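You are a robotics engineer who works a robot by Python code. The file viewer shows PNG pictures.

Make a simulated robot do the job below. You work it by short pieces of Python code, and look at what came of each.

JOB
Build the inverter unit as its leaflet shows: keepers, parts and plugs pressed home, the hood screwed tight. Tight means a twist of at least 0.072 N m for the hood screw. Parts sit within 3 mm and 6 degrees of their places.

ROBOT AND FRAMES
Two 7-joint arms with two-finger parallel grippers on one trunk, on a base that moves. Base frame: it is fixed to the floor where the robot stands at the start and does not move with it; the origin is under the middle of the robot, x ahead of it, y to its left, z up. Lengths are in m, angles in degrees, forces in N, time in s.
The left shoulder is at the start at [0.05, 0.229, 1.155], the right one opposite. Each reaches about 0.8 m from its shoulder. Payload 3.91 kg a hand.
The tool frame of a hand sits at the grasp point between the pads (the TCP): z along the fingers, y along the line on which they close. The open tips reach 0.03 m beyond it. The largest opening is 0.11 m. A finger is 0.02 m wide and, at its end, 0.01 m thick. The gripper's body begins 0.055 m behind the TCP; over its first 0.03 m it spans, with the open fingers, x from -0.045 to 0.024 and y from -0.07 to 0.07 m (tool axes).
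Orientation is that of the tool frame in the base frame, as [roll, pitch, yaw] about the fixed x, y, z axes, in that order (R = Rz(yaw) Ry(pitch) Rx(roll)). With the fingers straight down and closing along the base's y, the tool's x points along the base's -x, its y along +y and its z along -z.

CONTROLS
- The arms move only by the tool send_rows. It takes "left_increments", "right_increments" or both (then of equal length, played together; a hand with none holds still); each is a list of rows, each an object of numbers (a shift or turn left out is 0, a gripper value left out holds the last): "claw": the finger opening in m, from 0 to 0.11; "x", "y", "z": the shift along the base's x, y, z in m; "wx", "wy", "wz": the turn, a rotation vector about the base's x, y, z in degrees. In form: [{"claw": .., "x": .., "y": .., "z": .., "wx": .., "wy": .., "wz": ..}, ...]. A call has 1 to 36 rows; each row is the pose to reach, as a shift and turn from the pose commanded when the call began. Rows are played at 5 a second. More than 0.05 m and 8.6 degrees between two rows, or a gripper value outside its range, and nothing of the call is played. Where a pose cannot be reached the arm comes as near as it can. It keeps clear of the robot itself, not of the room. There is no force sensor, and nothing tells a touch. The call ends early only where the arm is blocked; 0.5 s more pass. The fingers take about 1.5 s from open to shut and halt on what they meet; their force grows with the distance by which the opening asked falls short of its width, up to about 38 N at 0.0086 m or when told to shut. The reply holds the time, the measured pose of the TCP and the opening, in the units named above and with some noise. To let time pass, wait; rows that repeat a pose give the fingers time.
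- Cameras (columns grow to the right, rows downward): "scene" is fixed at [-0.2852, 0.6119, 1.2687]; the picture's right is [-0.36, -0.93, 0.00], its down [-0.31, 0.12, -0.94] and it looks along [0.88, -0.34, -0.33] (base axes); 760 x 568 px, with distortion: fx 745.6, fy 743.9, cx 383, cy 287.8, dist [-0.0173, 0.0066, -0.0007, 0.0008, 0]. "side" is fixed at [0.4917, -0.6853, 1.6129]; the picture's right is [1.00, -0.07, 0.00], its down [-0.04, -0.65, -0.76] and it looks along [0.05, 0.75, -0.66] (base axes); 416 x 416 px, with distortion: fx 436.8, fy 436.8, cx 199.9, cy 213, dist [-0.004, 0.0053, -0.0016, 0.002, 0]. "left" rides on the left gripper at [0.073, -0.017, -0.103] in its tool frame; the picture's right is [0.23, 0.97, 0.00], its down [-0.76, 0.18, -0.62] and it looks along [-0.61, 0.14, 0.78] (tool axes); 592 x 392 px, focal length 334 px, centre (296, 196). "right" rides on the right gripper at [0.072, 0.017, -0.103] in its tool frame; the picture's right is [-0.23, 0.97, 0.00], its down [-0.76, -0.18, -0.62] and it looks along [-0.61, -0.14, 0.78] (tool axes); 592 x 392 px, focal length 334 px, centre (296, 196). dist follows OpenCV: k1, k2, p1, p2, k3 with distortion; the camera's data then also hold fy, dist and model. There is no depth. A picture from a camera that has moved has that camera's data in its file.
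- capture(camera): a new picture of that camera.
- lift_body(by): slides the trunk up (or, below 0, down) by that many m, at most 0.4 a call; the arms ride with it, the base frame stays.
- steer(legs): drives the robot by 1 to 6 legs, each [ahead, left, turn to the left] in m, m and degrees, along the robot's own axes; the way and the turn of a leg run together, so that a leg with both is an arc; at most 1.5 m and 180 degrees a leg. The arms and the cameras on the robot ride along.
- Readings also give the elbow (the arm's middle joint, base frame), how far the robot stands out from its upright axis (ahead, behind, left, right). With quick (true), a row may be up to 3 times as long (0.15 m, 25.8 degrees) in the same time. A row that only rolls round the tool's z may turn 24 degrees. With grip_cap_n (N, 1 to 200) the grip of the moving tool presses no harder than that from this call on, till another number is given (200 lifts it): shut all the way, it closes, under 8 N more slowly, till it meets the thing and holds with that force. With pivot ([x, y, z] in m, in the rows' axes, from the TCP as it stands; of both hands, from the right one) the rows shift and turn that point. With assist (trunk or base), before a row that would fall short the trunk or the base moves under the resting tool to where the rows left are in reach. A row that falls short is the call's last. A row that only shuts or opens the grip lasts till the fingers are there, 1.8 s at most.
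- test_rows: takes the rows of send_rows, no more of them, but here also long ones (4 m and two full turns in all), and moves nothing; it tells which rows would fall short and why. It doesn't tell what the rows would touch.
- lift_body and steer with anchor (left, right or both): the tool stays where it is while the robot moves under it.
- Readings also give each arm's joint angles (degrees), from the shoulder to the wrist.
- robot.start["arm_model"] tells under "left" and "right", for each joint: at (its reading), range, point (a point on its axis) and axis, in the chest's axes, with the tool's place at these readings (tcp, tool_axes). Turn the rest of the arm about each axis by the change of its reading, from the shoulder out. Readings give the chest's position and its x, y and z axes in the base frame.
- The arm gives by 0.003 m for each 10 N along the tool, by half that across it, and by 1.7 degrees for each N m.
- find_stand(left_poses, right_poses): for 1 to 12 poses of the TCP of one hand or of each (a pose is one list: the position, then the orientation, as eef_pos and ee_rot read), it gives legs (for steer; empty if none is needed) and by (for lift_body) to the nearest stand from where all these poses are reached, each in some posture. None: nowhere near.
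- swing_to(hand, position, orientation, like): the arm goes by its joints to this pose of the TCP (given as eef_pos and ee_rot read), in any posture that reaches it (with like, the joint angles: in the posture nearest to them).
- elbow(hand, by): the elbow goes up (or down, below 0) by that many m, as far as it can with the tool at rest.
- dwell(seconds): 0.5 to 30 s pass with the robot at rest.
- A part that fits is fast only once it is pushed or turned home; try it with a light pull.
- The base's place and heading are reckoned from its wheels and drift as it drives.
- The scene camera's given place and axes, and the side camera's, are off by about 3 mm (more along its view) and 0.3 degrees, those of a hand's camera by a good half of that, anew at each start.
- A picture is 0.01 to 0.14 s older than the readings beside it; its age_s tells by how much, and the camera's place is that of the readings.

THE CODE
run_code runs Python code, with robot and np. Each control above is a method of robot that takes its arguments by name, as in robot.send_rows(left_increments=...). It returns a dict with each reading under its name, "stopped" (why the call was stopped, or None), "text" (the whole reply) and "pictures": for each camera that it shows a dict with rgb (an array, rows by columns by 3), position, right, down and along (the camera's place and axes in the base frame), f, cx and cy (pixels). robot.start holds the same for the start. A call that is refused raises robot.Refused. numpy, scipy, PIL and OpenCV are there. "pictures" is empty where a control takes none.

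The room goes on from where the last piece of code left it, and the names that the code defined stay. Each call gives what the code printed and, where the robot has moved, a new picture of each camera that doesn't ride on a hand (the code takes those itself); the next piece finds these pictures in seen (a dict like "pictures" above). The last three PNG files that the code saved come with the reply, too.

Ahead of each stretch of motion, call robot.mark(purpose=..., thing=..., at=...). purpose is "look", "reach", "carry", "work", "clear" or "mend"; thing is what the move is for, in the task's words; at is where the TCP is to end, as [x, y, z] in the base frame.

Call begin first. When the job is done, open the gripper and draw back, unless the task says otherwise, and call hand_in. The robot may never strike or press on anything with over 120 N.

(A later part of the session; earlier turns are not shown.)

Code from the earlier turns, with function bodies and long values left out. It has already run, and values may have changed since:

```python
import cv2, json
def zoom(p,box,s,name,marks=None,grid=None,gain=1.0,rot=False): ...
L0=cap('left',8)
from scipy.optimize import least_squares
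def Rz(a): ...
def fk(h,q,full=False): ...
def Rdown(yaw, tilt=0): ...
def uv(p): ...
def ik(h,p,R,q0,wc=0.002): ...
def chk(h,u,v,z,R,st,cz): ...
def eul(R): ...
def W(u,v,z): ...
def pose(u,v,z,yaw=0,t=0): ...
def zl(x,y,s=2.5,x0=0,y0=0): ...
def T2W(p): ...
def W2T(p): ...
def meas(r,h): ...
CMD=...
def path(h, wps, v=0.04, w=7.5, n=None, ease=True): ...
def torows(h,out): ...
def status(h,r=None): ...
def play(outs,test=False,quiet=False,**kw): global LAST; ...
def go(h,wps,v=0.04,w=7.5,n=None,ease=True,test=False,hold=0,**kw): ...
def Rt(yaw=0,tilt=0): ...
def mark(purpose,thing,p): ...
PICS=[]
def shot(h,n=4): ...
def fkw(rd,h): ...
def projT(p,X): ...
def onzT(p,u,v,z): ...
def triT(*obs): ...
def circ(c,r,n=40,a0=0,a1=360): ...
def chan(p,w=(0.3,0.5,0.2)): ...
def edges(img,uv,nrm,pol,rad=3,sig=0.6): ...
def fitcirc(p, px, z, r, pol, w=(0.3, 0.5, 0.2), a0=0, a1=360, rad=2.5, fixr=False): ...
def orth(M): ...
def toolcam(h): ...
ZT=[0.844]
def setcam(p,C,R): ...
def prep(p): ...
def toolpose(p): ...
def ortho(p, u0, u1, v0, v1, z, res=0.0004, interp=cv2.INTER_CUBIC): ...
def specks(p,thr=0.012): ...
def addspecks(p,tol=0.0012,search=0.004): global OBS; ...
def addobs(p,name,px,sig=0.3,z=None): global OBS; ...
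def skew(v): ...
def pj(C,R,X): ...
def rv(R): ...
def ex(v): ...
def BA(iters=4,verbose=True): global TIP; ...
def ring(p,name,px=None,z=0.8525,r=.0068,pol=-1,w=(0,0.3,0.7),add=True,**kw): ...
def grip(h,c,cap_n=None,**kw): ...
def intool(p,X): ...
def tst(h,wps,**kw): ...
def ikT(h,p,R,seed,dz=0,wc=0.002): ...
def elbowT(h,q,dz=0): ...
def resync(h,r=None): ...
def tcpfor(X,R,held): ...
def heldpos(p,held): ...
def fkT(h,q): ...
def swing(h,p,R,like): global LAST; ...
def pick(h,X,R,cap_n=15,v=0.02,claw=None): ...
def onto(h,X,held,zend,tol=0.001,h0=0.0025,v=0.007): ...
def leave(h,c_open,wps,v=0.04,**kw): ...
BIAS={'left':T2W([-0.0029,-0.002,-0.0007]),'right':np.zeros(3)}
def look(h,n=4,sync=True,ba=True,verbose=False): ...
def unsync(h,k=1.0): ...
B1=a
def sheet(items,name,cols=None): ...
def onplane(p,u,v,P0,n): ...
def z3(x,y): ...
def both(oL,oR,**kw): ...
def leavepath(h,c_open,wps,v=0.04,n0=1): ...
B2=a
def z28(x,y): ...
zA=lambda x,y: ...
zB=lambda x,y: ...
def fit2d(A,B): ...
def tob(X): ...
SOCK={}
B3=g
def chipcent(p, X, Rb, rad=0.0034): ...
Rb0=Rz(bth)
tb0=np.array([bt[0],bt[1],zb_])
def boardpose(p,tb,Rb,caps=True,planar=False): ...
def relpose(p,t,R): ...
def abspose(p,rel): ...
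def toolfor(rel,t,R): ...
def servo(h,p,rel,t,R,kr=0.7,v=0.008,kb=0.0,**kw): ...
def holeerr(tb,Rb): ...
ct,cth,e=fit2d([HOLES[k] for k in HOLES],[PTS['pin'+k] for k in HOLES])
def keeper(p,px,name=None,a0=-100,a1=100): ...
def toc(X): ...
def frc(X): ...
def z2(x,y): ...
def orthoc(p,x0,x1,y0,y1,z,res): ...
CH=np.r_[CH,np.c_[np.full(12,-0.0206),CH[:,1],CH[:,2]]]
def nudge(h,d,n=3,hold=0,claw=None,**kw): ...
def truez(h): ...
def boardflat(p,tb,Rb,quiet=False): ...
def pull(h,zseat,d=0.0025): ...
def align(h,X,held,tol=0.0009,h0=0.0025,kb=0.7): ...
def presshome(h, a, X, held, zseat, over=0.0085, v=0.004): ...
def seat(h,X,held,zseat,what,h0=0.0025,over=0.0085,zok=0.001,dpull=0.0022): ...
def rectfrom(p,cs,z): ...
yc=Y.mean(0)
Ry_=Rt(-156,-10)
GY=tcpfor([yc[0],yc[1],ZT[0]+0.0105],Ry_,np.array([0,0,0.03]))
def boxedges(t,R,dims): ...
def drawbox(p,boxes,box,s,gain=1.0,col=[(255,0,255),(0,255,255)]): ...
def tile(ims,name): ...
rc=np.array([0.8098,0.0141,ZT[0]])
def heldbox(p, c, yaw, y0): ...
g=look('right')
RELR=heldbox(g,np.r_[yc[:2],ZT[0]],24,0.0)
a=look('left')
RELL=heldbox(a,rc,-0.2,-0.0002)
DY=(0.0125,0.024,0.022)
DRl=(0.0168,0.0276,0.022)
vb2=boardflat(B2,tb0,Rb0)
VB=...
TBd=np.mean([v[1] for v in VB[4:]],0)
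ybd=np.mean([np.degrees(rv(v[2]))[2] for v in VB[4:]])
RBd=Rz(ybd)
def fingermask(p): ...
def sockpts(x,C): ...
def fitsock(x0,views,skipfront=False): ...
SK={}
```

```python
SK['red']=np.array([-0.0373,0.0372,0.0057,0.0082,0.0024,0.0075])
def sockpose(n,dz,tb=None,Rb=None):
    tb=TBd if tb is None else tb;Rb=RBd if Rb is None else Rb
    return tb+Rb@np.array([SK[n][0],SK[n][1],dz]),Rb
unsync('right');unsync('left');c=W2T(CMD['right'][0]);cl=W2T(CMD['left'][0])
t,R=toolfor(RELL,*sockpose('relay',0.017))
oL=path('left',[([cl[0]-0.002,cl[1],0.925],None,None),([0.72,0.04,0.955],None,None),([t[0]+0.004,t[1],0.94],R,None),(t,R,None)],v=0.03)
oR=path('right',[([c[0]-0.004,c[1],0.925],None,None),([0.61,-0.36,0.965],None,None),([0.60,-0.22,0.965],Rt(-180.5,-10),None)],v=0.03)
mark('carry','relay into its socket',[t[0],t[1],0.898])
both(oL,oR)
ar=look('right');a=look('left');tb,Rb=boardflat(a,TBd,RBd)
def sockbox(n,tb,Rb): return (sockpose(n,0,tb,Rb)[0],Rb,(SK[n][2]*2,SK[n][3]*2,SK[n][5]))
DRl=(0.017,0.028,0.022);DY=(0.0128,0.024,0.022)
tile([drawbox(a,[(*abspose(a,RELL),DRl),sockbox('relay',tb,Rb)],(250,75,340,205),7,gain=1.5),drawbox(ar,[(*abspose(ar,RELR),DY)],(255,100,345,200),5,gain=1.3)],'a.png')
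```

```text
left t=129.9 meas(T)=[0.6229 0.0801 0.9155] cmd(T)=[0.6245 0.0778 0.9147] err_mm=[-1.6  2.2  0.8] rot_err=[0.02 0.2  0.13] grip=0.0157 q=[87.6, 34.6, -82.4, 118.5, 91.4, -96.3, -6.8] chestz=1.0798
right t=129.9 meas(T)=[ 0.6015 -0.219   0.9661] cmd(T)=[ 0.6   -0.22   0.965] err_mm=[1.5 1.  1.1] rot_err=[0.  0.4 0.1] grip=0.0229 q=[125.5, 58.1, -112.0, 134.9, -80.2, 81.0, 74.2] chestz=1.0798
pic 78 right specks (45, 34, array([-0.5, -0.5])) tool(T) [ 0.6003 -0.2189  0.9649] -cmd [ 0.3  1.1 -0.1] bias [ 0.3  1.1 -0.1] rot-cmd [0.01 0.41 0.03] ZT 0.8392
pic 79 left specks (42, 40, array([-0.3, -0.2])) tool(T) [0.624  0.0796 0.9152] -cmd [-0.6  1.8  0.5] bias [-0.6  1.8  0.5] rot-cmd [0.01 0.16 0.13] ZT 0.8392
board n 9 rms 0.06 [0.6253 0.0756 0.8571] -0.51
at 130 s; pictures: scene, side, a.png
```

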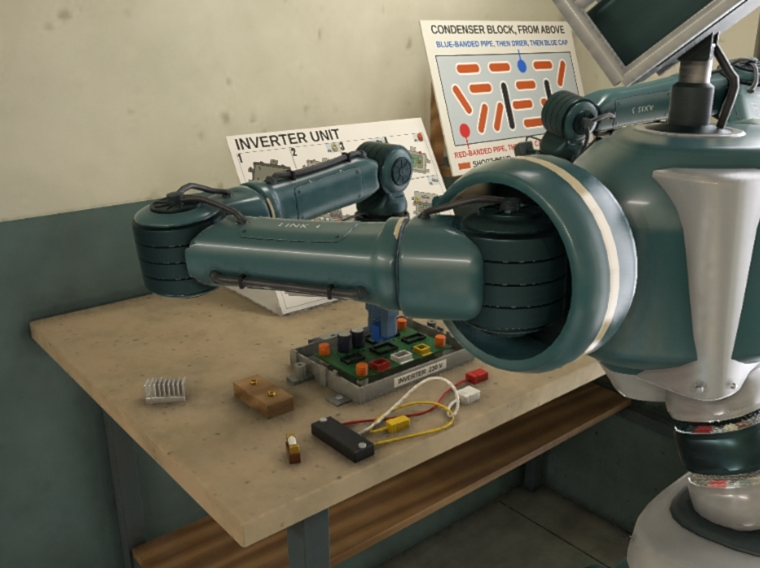

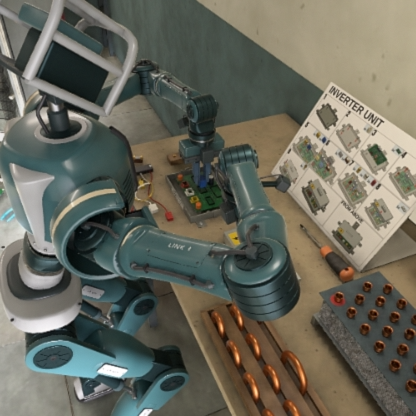

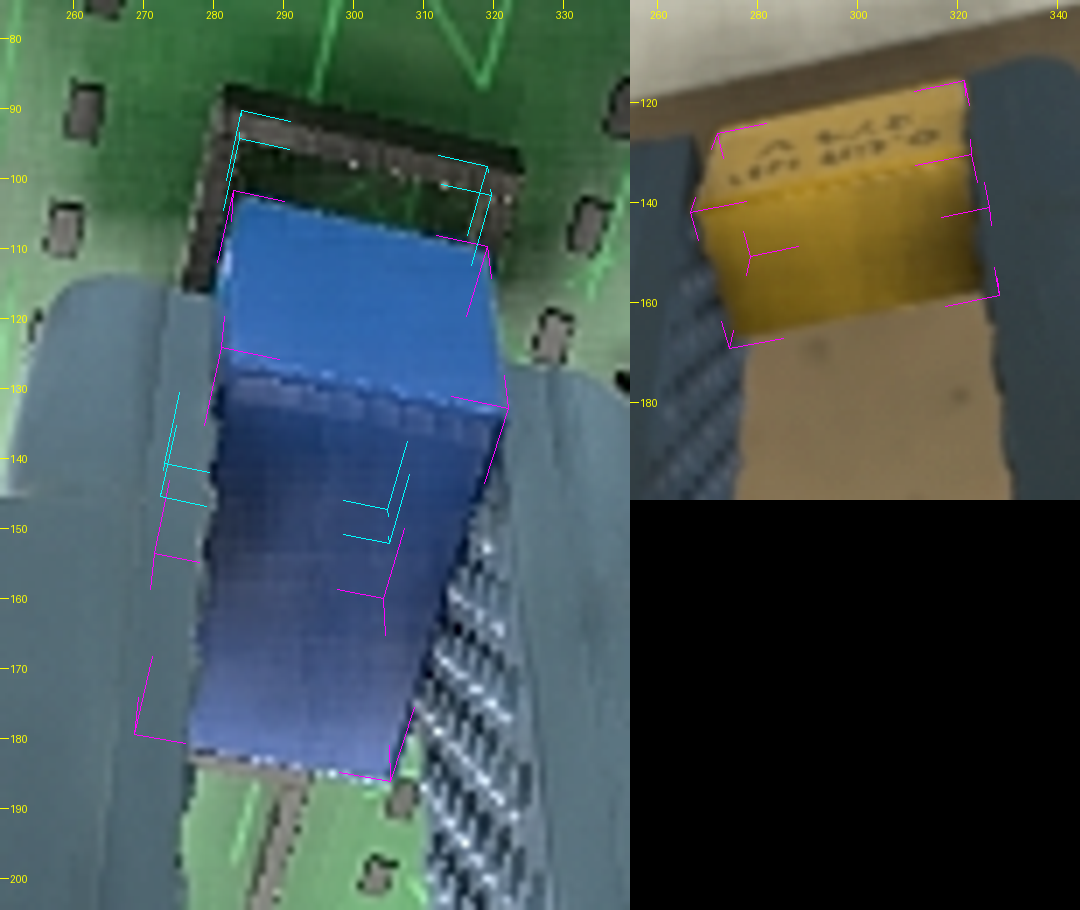

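```python
def relerr(p,rel,n,Rpart=np.eye(3),usechips=True):
    tb,Rb=TBd,RBd
    if usechips:
        try:
            nn=sum(chipcent(p,TBd+RBd@X,RBd) is not None for X in CH)
            if nn>=5: tb,Rb=boardflat(p,TBd,RBd,True)
        except Exception as e: print('no chips')
    t,R=abspose(p,rel);s0,_=sockpose(n,0,tb,Rb);d=Rb.T@(t-s0);r=np.degrees(rv(R@(Rb@Rpart).T))
    print(f'  {n}: off mm {(d*1000).round(2)} rot {r.round(2)} (board {((tb-TBd)*1000).round(2)})');return d,r,tb,Rb
def fine(h,rel,n,heights,Rpart=np.eye(3),tol=0.00035,kb=0.6):
    a=[p for p in PICS if p['h']==h][-1];d,r,tb,Rb=relerr(a,rel,n,Rpart)
    for k,z in enumerate(heights):
        s0,_=sockpose(n,z,tb,Rb);servo(h,a,rel,s0,Rb@Rpart,kr=0.8,kb=kb if k==0 else 0,v=0.006,quiet=True)
        a=look(h);d,r,tb,Rb=relerr(a,rel,n,Rpart)
        if np.abs(d[:2]).max()<tol: break
    return a,d,tb,Rb
a,d,tb,Rb=fine('left',RELL,'relay',[0.008,0.0068,0.0062])
tile([drawbox(a,[(*abspose(a,RELL),DRl),sockbox('relay',tb,Rb)],(265,85,335,145),10,gain=1.8)],'a.png')
```

```text
relay: off mm [-0.84  2.16 17.62] rot [0.01 0.16 0.11] (board [ 0.14 -0.37 -0.16])
pic 80 left specks (35, 32, array([ 0.3, -1.2])) tool(T) [0.6248 0.0782 0.9065] -cmd [0.1 0.7 1. ] bias [-0.1  1.4  1.1] rot-cmd [0.01 0.26 0.21] ZT 0.8391
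  relay: off mm [-0.13  0.67  8.94] rot [0.   0.12 0.12] (board [ 0.33 -0.35 -0.15])
pic 81 left specks (34, 34, array([-1.3, -0.3])) tool(T) [0.6245 0.0769 0.9035] -cmd [-0.3 -0.6 -0.9] bias [-0.4  0.8  0.2] rot-cmd [-0.26  0.12 -0.2 ] ZT 0.8391
  relay: off mm [-0.3  -0.86  6.1 ] rot [-0.27 -0.08 -0.44] (board [ 0.34 -0.28 -0.36])
pic 82 left specks (35, 32, array([-1.1,  0.1])) tool(T) [0.6253 0.0775 0.9035] -cmd [ 0.4 -0.1 -0.1] bias [-0.   0.7  0.1] rot-cmd [-0.19  0.3  -0.14] ZT 0.8391
  relay: off mm [ 0.37 -0.01  5.86] rot [0.02 0.2  0.07] (board [ 0.25 -0.34 -0.15])
at 132 s; pictures: scene, side, a.png
```

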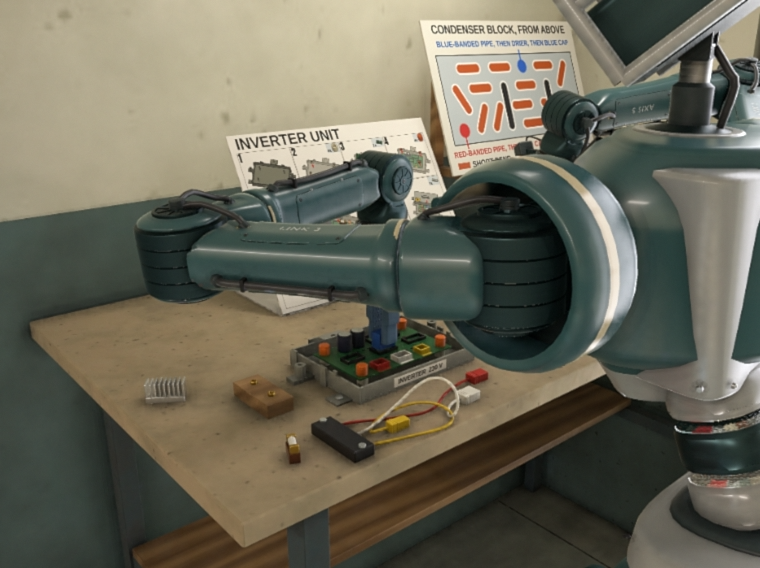

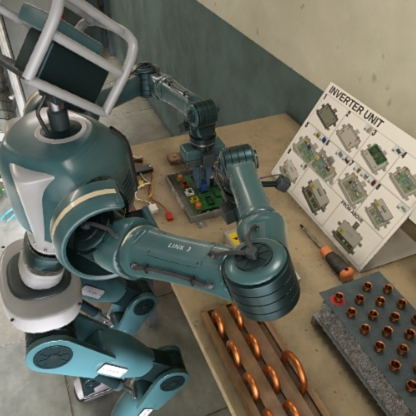

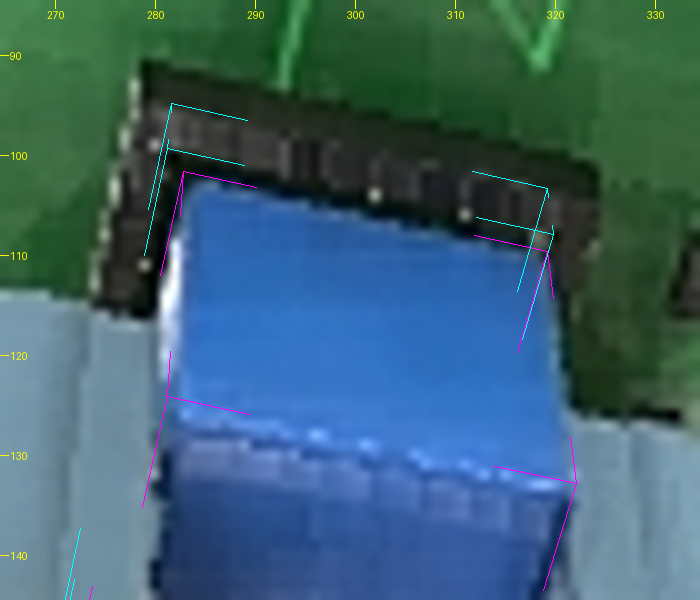

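```python
def insert(h,rel,n,d,tb,Rb,Rpart=np.eye(3),zmid=0.0015,over=0.008,what='part',rim=0.005,dpull=0.002):
    b0=BIAS[h].copy()
    nudge(h,Rb@np.array([-d[0]*0.8,-d[1]*0.8,zmid-d[2]]),n=3)
    a=look(h);d,r,tb,Rb=relerr(a,rel,n,Rpart)
    if d[2]>rim-0.001: print('ON THE RIM?');return a,False
    mark('work','press the '+what+' home',W2T(CMD[h][0])-[0,0,d[2]])
    load=(BIAS[h]-b0)[2]
    nudge(h,[0,0,-(d[2]+over-max(load,0))],n=4)
    a=look(h);d,r,tb,Rb=relerr(a,rel,n,Rpart)
    if d[2]>0.0013: print('NOT HOME?');return a,False
    zs=toolpose(a)[0][2];a=pull(h,zs,dpull);relerr(a,rel,n,Rpart)
    return a,toolpose(a)[0][2]-zs<0.0008
a,ok=insert('left',RELL,'relay',d,tb,Rb,what='relay');print(ok)
tile([drawbox(a,[(*abspose(a,RELL),DRl),sockbox('relay',tb,Rb)],(255,85,345,195),6,gain=1.8)],'a.png')
```

```text
left t=132.6 meas(T)=[0.625  0.0771 0.8993] cmd(T)=[0.625  0.0775 0.8991] err_mm=[-0.1 -0.4  0.2] rot_err=[-0.29  0.3  -0.1 ] grip=0.0157 q=[85.9, 34.3, -83.7, 118.2, 89.1, -95.1, -7.0] chestz=1.0798
pic 83 left specks (32, 29, array([-0.9,  0.4])) tool(T) [0.6252 0.0775 0.8992] -cmd [ 0.1 -0.   0.1] bias [0.1 0.7 0.2] rot-cmd [-0.19  0.31 -0.14] ZT 0.8391
  relay: off mm [ 0.13 -0.05  1.63] rot [0.02 0.22 0.02] (board [ 0.33 -0.3  -0.15])
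left t=133.5 meas(T)=[0.6246 0.0766 0.8981] cmd(T)=[0.6252 0.0775 0.8897] err_mm=[-0.6 -0.9  8.4] rot_err=[-0.29  0.1  -0.1 ] grip=0.0157 q=[85.6, 34.4, -83.8, 118.2, 88.6, -94.8, -7.2] chestz=1.0799
pic 84 left specks (28, 26, array([-0.9,  0.5])) tool(T) [0.6249 0.0774 0.8979] -cmd [-0.2 -0.1  8.2] bias [-0.1  0.6  8.4] rot-cmd [-0.22  0.1  -0.13] ZT 0.8391
  relay: off mm [-0.26  0.07  0.45] rot [-0.01  0.   -0.04] (board [ 0.63 -0.56 -0.32])
left t=134.4 meas(T)=[0.6261 0.0772 0.8989] cmd(T)=[0.6249 0.0774 0.9082] err_mm=[ 1.2 -0.2 -9.3] rot_err=[-0.29  0.2  -0.1 ] grip=0.0157 q=[85.7, 34.4, -83.6, 118.4, 88.9, -95.0, -7.0] chestz=1.08
pic 85 left specks (31, 29, array([-0.9, -0.8])) tool(T) [0.6253 0.0777 0.8987] -cmd [ 0.4  0.3 -9.5] bias [ 0.3  0.9 -1.2] rot-cmd [-0.38  0.25 -0.14] ZT 0.8391
rose mm 0.84 of 2.0
  relay: off mm [-0.25  0.02  0.41] rot [-0.17  0.15 -0.03] (board [ 0.93 -0.32  0.56])
False
at 134 s; pictures: scene, side, a.png
```

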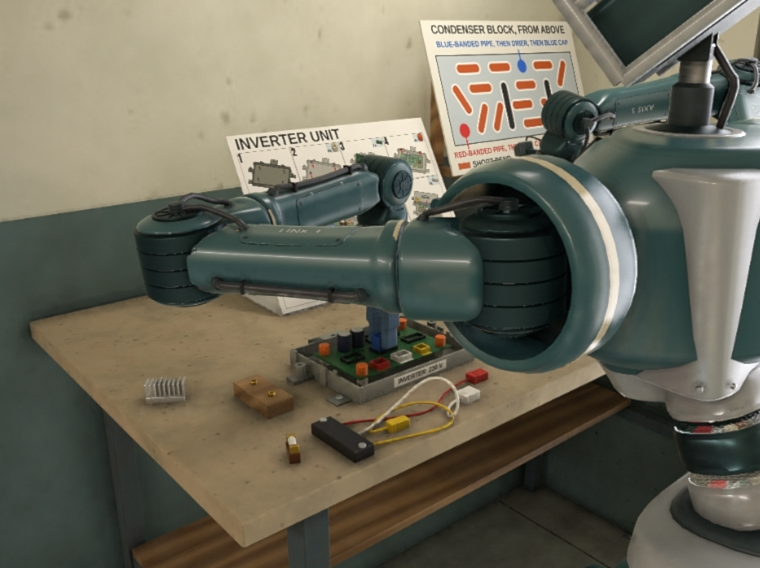

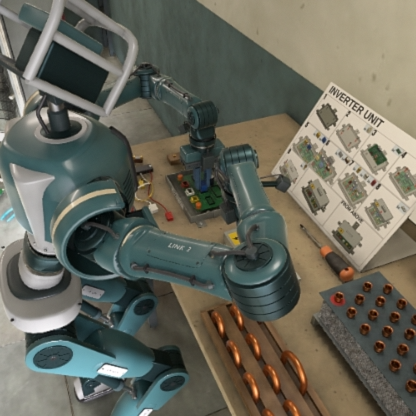

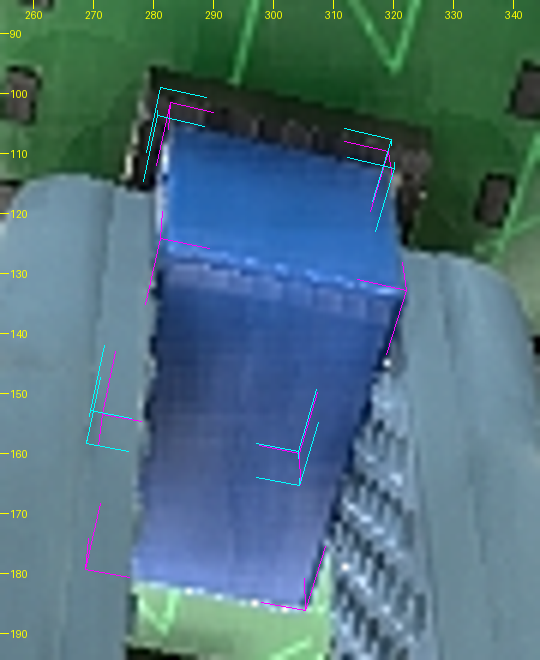

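```python
p=PICS[16]
for a1,a2 in zip([(1016,206),(1086,329),(1008,372),(931,262)],[(1414,537),(1463,621),(1391,650),(1339,575)]): print(triT((p,*z2(*a1)),(PICS[6],*zl(*a2))))
print(onzT(p,*z2(969,168),ZT[0]),onzT(p,*z2(896,216),ZT[0]))
sheet([(p,(435,75,555,195),5.5),(L0,(295,105,330,150),14)],'a.png')
```

```text
(array([0.6949, 0.3343, 0.8635]), [0.2, 0.2])
(array([0.7199, 0.3717, 0.8636]), [0.1, 0.1])
(array([0.737 , 0.3618, 0.8625]), [0.2, 0.2])
(array([0.711 , 0.3224, 0.865 ]), [0.0, 0.0])
[0.6951 0.3348 0.8391] [0.7109 0.3233 0.8391]
at 134 s; pictures: a.png
```

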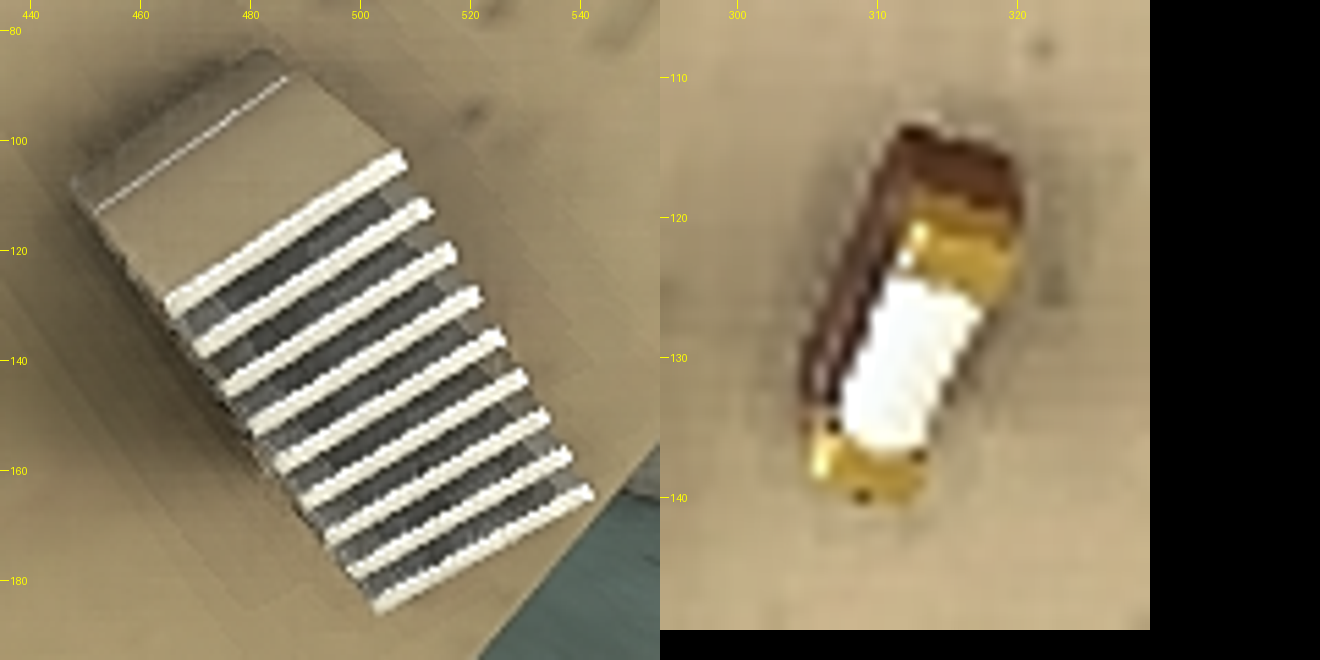

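```python
Q=rectfrom(PICS[16],[(507.3,101.3),(542.7,164.3),(503.3,186.3),(464.2,129)],0.8633);sc=Q.mean(0);sy=56.3-90
unsync('right');unsync('left');cl=W2T(CMD['left'][0])
t,R=toolfor(RELR,*sockpose('cap',0.017))
oL=leavepath('left',0.024,[([cl[0],cl[1],0.93],None,None),([0.665,0.2,0.955],Rt(-105),0.036),([sc[0],sc[1],0.922],Rt(sy-90),None)],v=0.04)
oR=[(CMD['right'][0],CMD['right'][1],CMD['right'][2])]*4+path('right',[([0.615,0.03,0.955],None,None),([t[0],t[1]-0.006,0.94],R,None),(t,R,None)],v=0.04)
n=max(len(oL),len(oR));r=robot.test_rows(right_increments=torows('right',oR+[oR[-1]]*(n-len(oR))),left_increments=torows('left',oL+[oL[-1]]*(n-len(oL))));print(r['text'],n);assert 'every row' in r['text']
mark('carry','yellow capacitor into its socket',[t[0],t[1],0.897])
both(oL,oR)
aS=look('left');a=look('right');d,r,tb,Rb=relerr(a,RELR,'cap')
DS=(0.02,0.046,0.024)
tile([drawbox(a,[(*abspose(a,RELR),DY),sockbox('cap',tb,Rb)],(255,85,345,185),6,gain=1.5),drawbox(aS,[(np.r_[sc[:2],ZT[0]],Rz(sy),DS)],(255,50,345,170),5)],'a.png')
```

```text
centre [0.7157 0.3476 0.8633] e1 46.3 mm 55.9 deg, e2 20.3 mm -33.9 deg
every row is in reach 16
left t=138.3 meas(T)=[0.7155 0.3475 0.9182] cmd(T)=[0.7157 0.3476 0.922 ] err_mm=[-0.2 -0.1 -3.8] rot_err=[ 0.08 -0.06  0.2 ] grip=0.0356 q=[84.4, 65.2, -77.7, 97.2, 88.5, -97.4, -92.2] chestz=1.0801
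right t=138.3 meas(T)=[0.6216 0.1293 0.9123] cmd(T)=[0.6213 0.1284 0.9135] err_mm=[ 0.2  0.9 -1.2] rot_err=[ 0.1  -0.15  0.25] grip=0.0229 q=[110.8, -12.0, -105.0, 87.7, -78.2, 73.4, 97.3] chestz=1.0801
pic 86 left specks (67, 38, array([-0.8,  0.4])) tool(T) [0.7164 0.3491 0.9187] -cmd [ 0.7  1.5 -3.3] bias [ 0.7  1.5 -3.3] rot-cmd [ 0.07 -0.02  0.19] ZT 0.8391
pic 87 right specks (40, 27, array([-0.8, -0. ])) tool(T) [0.6215 0.1285 0.9125] -cmd [ 0.2  0.2 -1. ] bias [ 0.2  0.2 -1. ] rot-cmd [ 0.15 -0.15  0.16] ZT 0.8392
  cap: off mm [-0.31  0.68 16.44] rot [ 0.15 -0.15  0.13] (board [ 0.62 -0.4  -0.38])
at 138 s; pictures: scene, side, a.png
```

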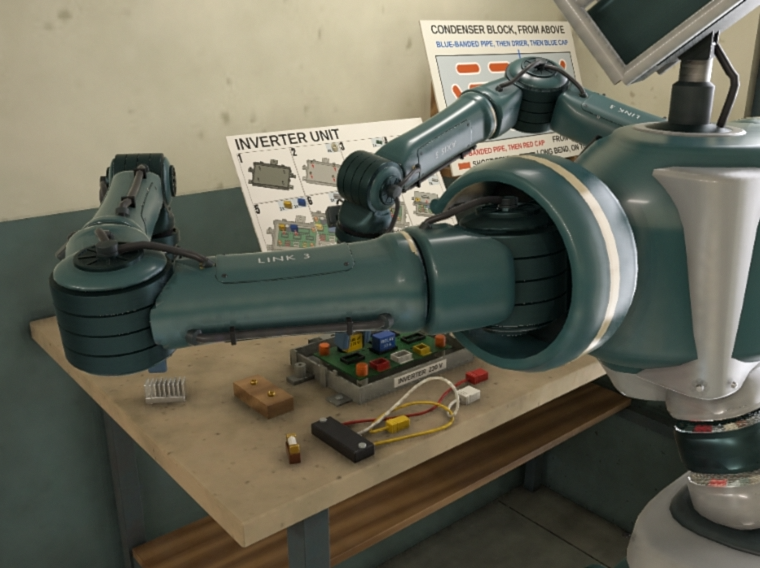

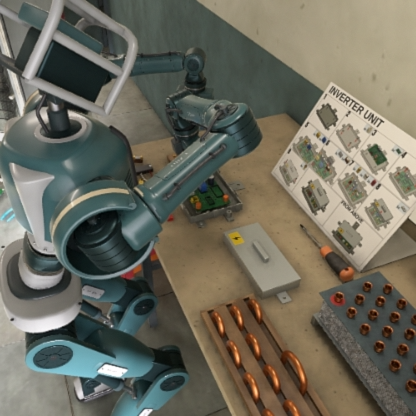

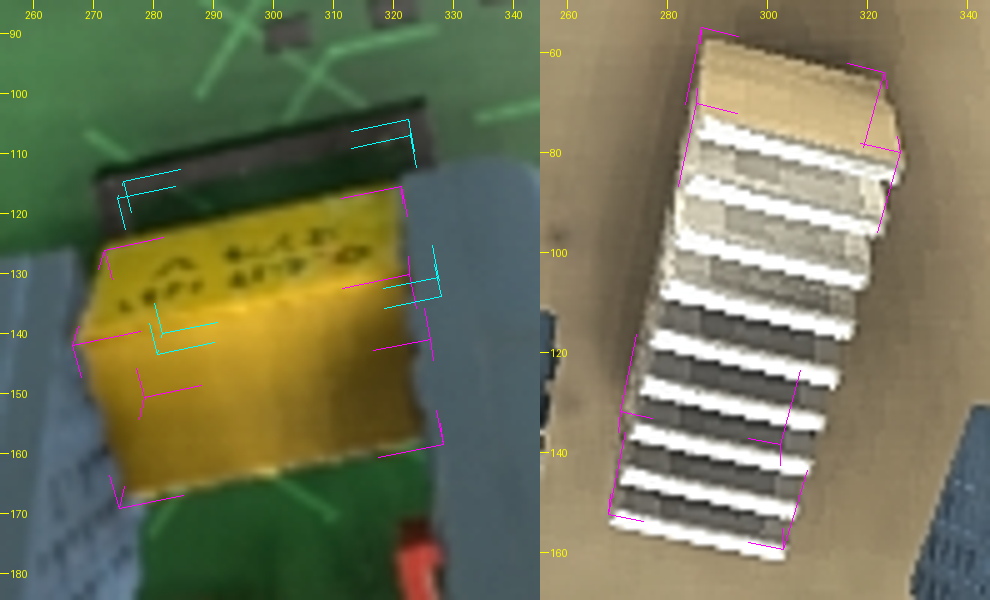

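```python
def insert(h,rel,n,d,tb,Rb,Rpart=np.eye(3),zmid=0.0015,over=0.008,what='part',rim=0.005,dpull=0.0028,zhome=0.0013):
    b0=BIAS[h].copy()
    nudge(h,Rb@np.array([-d[0]*0.8,-d[1]*0.8,zmid-d[2]]),n=3)
    a=look(h);d,r,tb,Rb=relerr(a,rel,n,Rpart)
    if d[2]>rim-0.001: print('ON THE RIM?');return a,False
    mark('work','press the '+what+' home',W2T(CMD[h][0])-[0,0,d[2]])
    load=(BIAS[h]-b0)[2]
    nudge(h,[0,0,-(d[2]+over-max(load,0))],n=4)
    a=look(h);d,r,tb,Rb=relerr(a,rel,n,Rpart)
    if d[2]>zhome: print('NOT HOME?');return a,False
    zs=toolpose(a)[0][2];a=pull(h,zs,dpull);d2=relerr(a,rel,n,Rpart)[0]
    return a,bool(d2[2]-d[2]<0.0007)
a,d,tb,Rb=fine('right',RELR,'cap',[0.0075,0.0065,0.0062],tol=0.00045)
assert np.abs(d[:2]).max()<0.0007
a,ok=insert('right',RELR,'cap',d,tb,Rb,what='yellow capacitor');print(ok)
tile([drawbox(a,[(*abspose(a,RELR),DY),sockbox('cap',tb,Rb)],(255,95,345,185),6,gain=1.8)],'a.png')
```

```text
cap: off mm [-0.31  0.68 16.44] rot [ 0.15 -0.15  0.13] (board [ 0.62 -0.4  -0.38])
pic 88 right specks (29, 21, array([-0.8,  0.2])) tool(T) [0.6227 0.1282 0.9037] -cmd [0.8 0.2 0.1] bias [ 0.9  0.3 -0.3] rot-cmd [-0.13  0.04  0.22] ZT 0.8392
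  cap: off mm [ 0.72 -0.09  7.88] rot [-0.26  0.16  0.19] (board [ 0.52 -0.27 -0.69])
pic 89 right specks (32, 24, array([0.9, 0.4])) tool(T) [0.6213 0.1286 0.9026] -cmd [-0.7  0.5  0.3] bias [0.2 0.7 0. ] rot-cmd [-0.01 -0.23 -0.09] ZT 0.8391
  cap: off mm [-0.33  0.69  6.73] rot [ 0.1  -0.26 -0.26] (board [ 0.34 -0.44 -0.55])
pic 90 right specks (30, 25, array([-0.5,  0.3])) tool(T) [0.6225 0.127  0.9028] -cmd [ 0.7 -0.9  0.7] bias [ 1.  -0.2  0.8] rot-cmd [ 0.04  0.08 -0.07] ZT 0.8391
  cap: off mm [ 0.5  -1.02  6.49] rot [ 0.05  0.26 -0.06] (board [ 0.48 -0.3  -0.16])
Traceback (most recent call last):
  File "code86", line 15, in <module>
    assert np.abs(d[:2]).max()<0.0007
           ^^^^^^^^^^^^^^^^^^^^^^^^^^
AssertionError
at 140 s; pictures: scene, side
```

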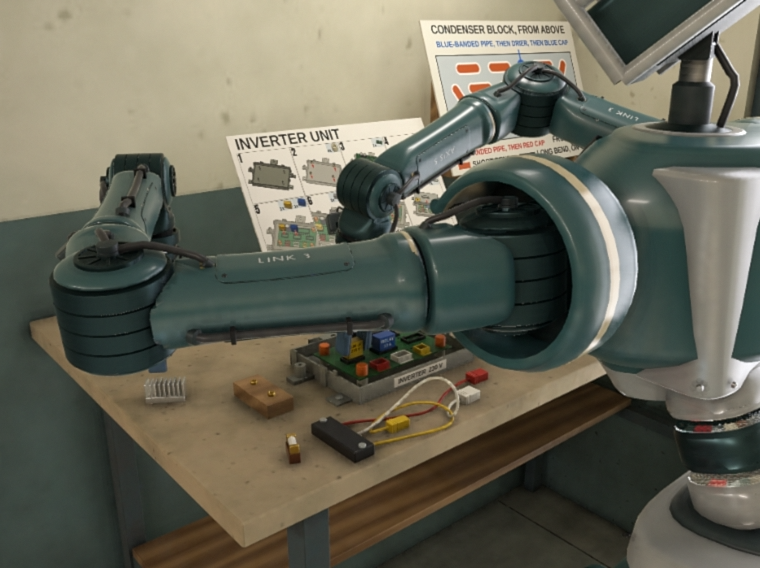

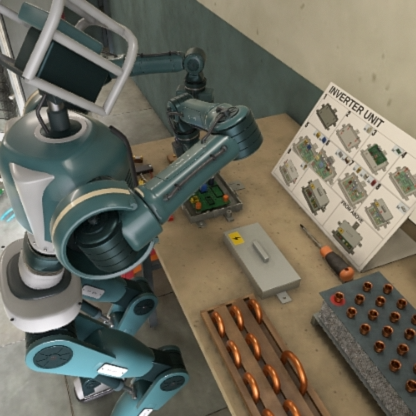

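```python
def trim(h,rel,n,d,Rb,Rpart=np.eye(3),z=0.006,tol=0.00045,g=0.65,nmax=3):
    for k in range(nmax):
        if np.abs(d[:2]).max()<tol and k>0: break
        nudge(h,Rb@np.array([-d[0]*g,-d[1]*g,min(0,z-d[2])]),n=1 if d[2]-z<0.004 else 2,quiet=True)
        a=look(h);d,r,tb,Rb=relerr(a,rel,n,Rpart)
    return a,d,tb,Rb
a,d,tb,Rb=trim('right',RELR,'cap',d,Rb)
assert np.abs(d[:2]).max()<0.0007
a,ok=insert('right',RELR,'cap',d,tb,Rb,what='yellow capacitor');print(ok)
tile([drawbox(a,[(*abspose(a,RELR),DY),sockbox('cap',tb,Rb)],(255,95,345,185),6,gain=1.8)],'a.png')
```

```text
pic 91 right specks (32, 21, array([-0. ,  1.7])) tool(T) [0.6209 0.1271 0.9017] -cmd [-1.3 -0.6 -0.6] bias [-0.3 -0.8  0.2] rot-cmd [-0.01 -0.03 -0.02] ZT 0.8391
  cap: off mm [-1.06 -0.75  5.53] rot [-0.    0.15  0.01] (board [ 0.53 -0.55 -0.26])
pic 92 right specks (29, 26, array([0.1, 0.3])) tool(T) [0.6225 0.1283 0.902 ] -cmd [0.9 0.7 0.2] bias [ 0.6 -0.   0.4] rot-cmd [-0.03  0.01 -0.07] ZT 0.8391
  cap: off mm [0.47 0.45 5.61] rot [-0.02  0.19 -0.02] (board [ 0.52 -0.54 -0.13])
pic 93 right specks (33, 28, array([0. , 0.2])) tool(T) [0.6222 0.128  0.9019] -cmd [-0.  0. -0.] bias [ 0.6 -0.   0.3] rot-cmd [-0.02 -0.01 -0.05] ZT 0.8391
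  cap: off mm [0.22 0.17 5.7 ] rot [-0.01  0.17  0.02] (board [ 0.47 -0.53 -0.26])
right t=142.6 meas(T)=[0.622  0.1265 0.8972] cmd(T)=[0.622  0.1279 0.8977] err_mm=[-0.1 -1.4 -0.5] rot_err=[-0.01 -0.03 -0.06] grip=0.0229 q=[109.3, -12.4, -106.4, 87.4, -79.2, 72.3, 97.6] chestz=1.0801
pic 94 right specks (34, 24, array([-0.4,  1.8])) tool(T) [0.6221 0.1279 0.898 ] -cmd [0.  0.1 0.3] bias [0.6 0.  0.6] rot-cmd [ 0.06 -0.02 -0.04] ZT 0.8391
  cap: off mm [0.04 0.12 1.6 ] rot [0.07 0.16 0.01] (board [ 0.52 -0.5  -0.09])
right t=143.6 meas(T)=[0.6206 0.129  0.8972] cmd(T)=[0.6221 0.1279 0.8887] err_mm=[-1.4  1.   8.5] rot_err=[-0.21 -0.32 -0.1 ] grip=0.0229 q=[109.1, -12.7, -106.6, 87.1, -79.4, 72.3, 97.7] chestz=1.0805
pic 95 right specks (30, 24, array([ 0.4, -0.2])) tool(T) [0.6214 0.1284 0.8968] -cmd [-0.6  0.5  8.1] bias [-0.   0.5  8.8] rot-cmd [-0.15 -0.3  -0.11] ZT 0.8390
  cap: off mm [-0.36 -0.05  0.25] rot [-0.14 -0.12 -0.06] (board [0.46 0.   0.1 ])
right t=144.6 meas(T)=[0.6212 0.1285 0.8965] cmd(T)=[0.6214 0.1284 0.9084] err_mm=[ -0.2   0.1 -11.9] rot_err=[-0.01 -0.13  0.04] grip=0.0229 q=[109.4, -12.4, -106.4, 87.5, -79.3, 72.3, 97.8] chestz=1.0808
pic 96 right specks (36, 30, array([0., 0.])) tool(T) [0.6218 0.1284 0.8972] -cmd [  0.3  -0.  -11.1] bias [ 0.3  0.5 -2.4] rot-cmd [ 0.   -0.06  0.05] ZT 0.8390
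rose mm 0.41 of 2.8
  cap: off mm [-0.31 -0.03  0.63] rot [ 0.01  0.12 -0.01] (board [0.7  0.07 0.11])
True
at 145 s; pictures: scene, side, a.png
```

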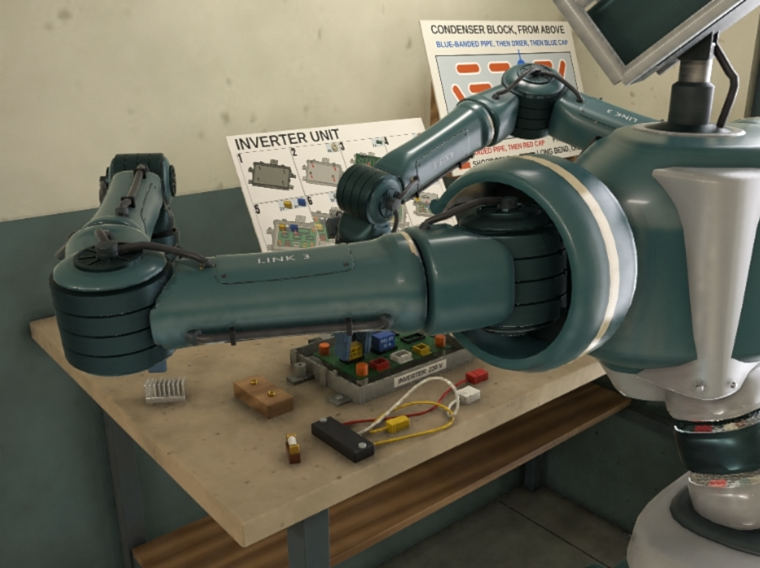

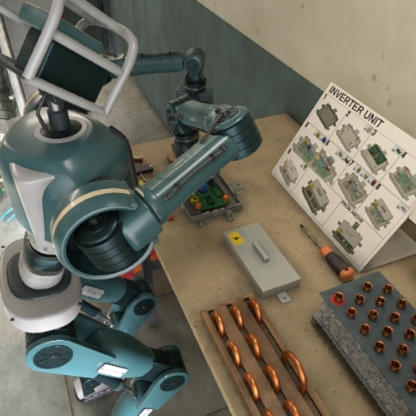

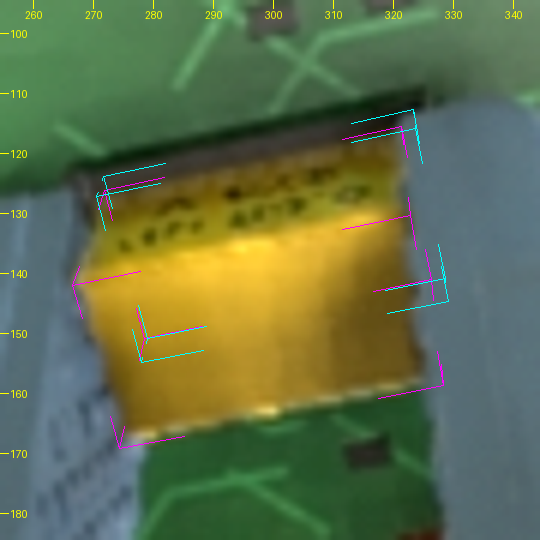

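```python
zs_=lambda x,y: zl(x-540,y,5,255,50)
Q=rectfrom(aS,[zs_(697,115),zs_(903,165),zs_(783,561),zs_(608,523)],0.8635);print(onzT(aS,*zs_(705,38),ZT[0]),onzT(aS,*zs_(884,78),ZT[0]))
sc=Q.mean(0)
unsync('right');unsync('left',0.7);c=W2T(CMD['right'][0])
mark('reach','heat sink',[sc[0],sc[1],0.8805])
oR=leavepath('right',0.031,[([c[0]-0.003,c[1],0.932],None,None),([0.635,0.0,0.965],Rt(-150,-4),None),([0.65,-0.20,0.965],Rt(-90),0.034)],v=0.04)
oL=path('left',[([sc[0],sc[1],0.8805],Rt(sy-90),None)],v=0.006)
both(oL,oR)
grip('left',0.0,38)
aH=look('right');a=look('left');RELL=heldbox(a,np.r_[sc[:2],ZT[0]],sy,-0.0002);print(RELL[0])
tile([drawbox(a,[(*abspose(a,RELL),DS)],(245,70,345,220),6)],'a.png');zoom(aH,(0,0,592,300),2,'b.png')
```

```text
centre [0.7154 0.3466 0.8635] e1 20.1 mm -34.4 deg, e2 46.1 mm -123.9 deg
[0.7201 0.3711 0.839 ] [0.7365 0.3606 0.839 ]
left t=148.4 meas(T)=[0.7147 0.346  0.88  ] cmd(T)=[0.7154 0.3466 0.8805] err_mm=[-0.7 -0.6 -0.5] rot_err=[ 0.08 -0.06  0.2 ] grip=0.0356 q=[80.0, 65.3, -79.1, 97.9, 86.1, -92.4, -91.8] chestz=1.0814
right t=148.4 meas(T)=[ 0.6506 -0.1996  0.966 ] cmd(T)=[ 0.65  -0.2    0.965] err_mm=[0.6 0.4 1. ] rot_err=[0.1 0.1 0. ] grip=0.0339 q=[108.7, 49.3, -97.5, 116.6, -76.0, 90.6, -23.0] chestz=1.0814
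left t=149.2 meas(T)=[0.7148 0.3459 0.88  ] cmd(T)=[0.7154 0.3466 0.8805] err_mm=[-0.6 -0.7 -0.5] rot_err=[ 0.08 -0.06  0.2 ] grip=0.0188 q=[80.0, 65.3, -79.1, 97.9, 86.1, -92.4, -91.8] chestz=1.0814
pic 97 right specks (67, 50, array([0.4, 0.1])) tool(T) [ 0.6507 -0.1979  0.9662] -cmd [0.7 2.1 1.2] bias [0.7 2.1 1.2] rot-cmd [-0.01  0.09 -0.15] ZT 0.8390
pic 98 left specks (43, 39, array([-0.4,  0.5])) tool(T) [0.7153 0.3464 0.8806] -cmd [-0.1 -0.3  0.1] bias [ 0.1  0.2 -0.9] rot-cmd [ 0.08 -0.03  0.2 ] ZT 0.8390
[ 0.0002 -0.0002  0.0416]
at 149 s; pictures: scene, side, a.png, b.png
```

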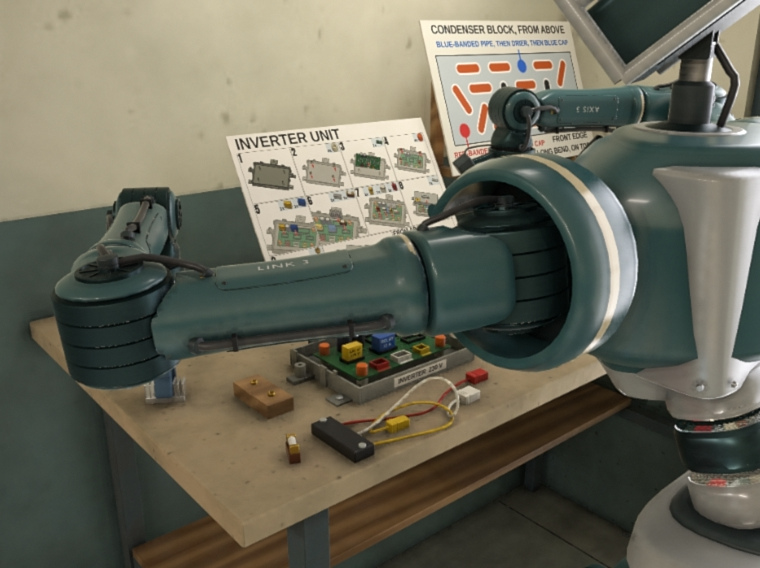

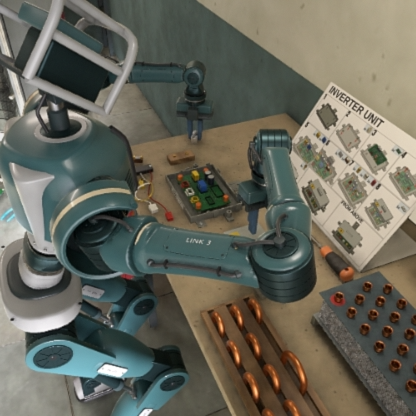

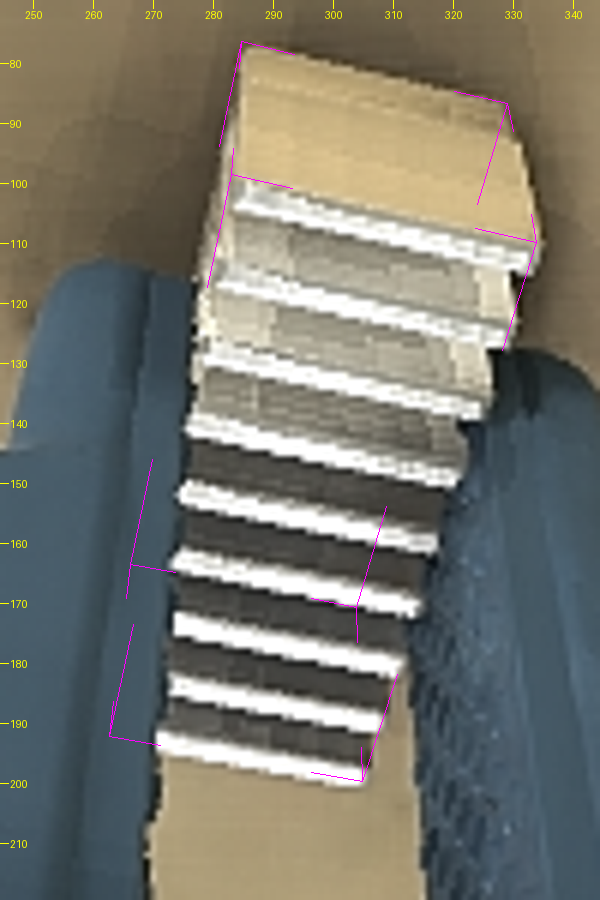

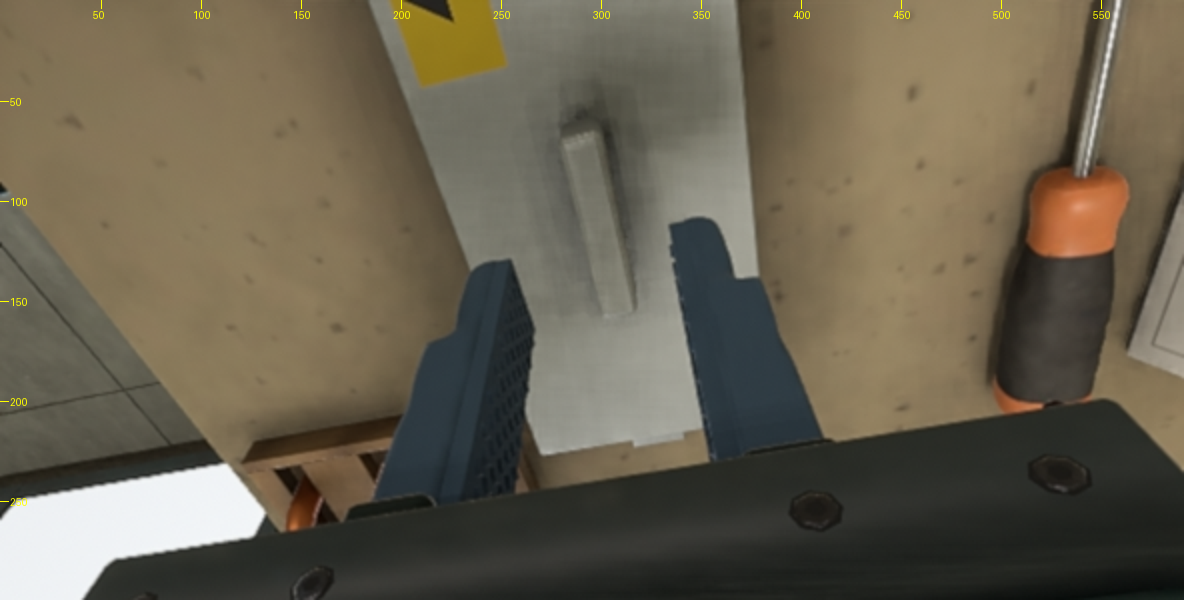

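```python
DS=(0.02,0.046,0.025)
unsync('left');cl=W2T(CMD['left'][0]);t,R=toolfor(RELL,*sockpose('sink',0.011))
mark('carry','heat sink into its socket',[t[0],t[1],0.899])
go('left',[([cl[0],cl[1],0.92],None,None),([0.685,0.2,0.955],Rt(-105),None),([t[0],t[1]+0.004,0.945],R,None),([t[0],t[1],0.925],R,None),(t,R,None)],v=0.03)
a=look('left');d,r,tb,Rb=relerr(a,RELL,'sink')
tile([drawbox(a,[(*abspose(a,RELL),DS),sockbox('sink',tb,Rb)],(245,55,345,220),6,gain=1.3)],'a.png')
```

```text
left t=152.6 meas(T)=[0.6585 0.0527 0.9074] cmd(T)=[0.6594 0.0514 0.9098] err_mm=[-0.9  1.3 -2.4] rot_err=[ 0.01 -0.   -0.37] grip=0.0188 q=[86.8, 28.0, -83.2, 108.5, 89.0, -96.0, -10.9] chestz=1.0803
pic 99 left specks (33, 29, array([-0.1, -0. ])) tool(T) [0.6596 0.0524 0.9077] -cmd [ 0.2  1.  -2.1] bias [ 0.2  1.  -2.1] rot-cmd [-0.01  0.03 -0.3 ] ZT 0.8390
  sink: off mm [-0.62  0.94  9.37] rot [-0.01  0.03 -0.3 ] (board [ 0.8   0.05 -0.48])
at 153 s; pictures: scene, side, a.png
```

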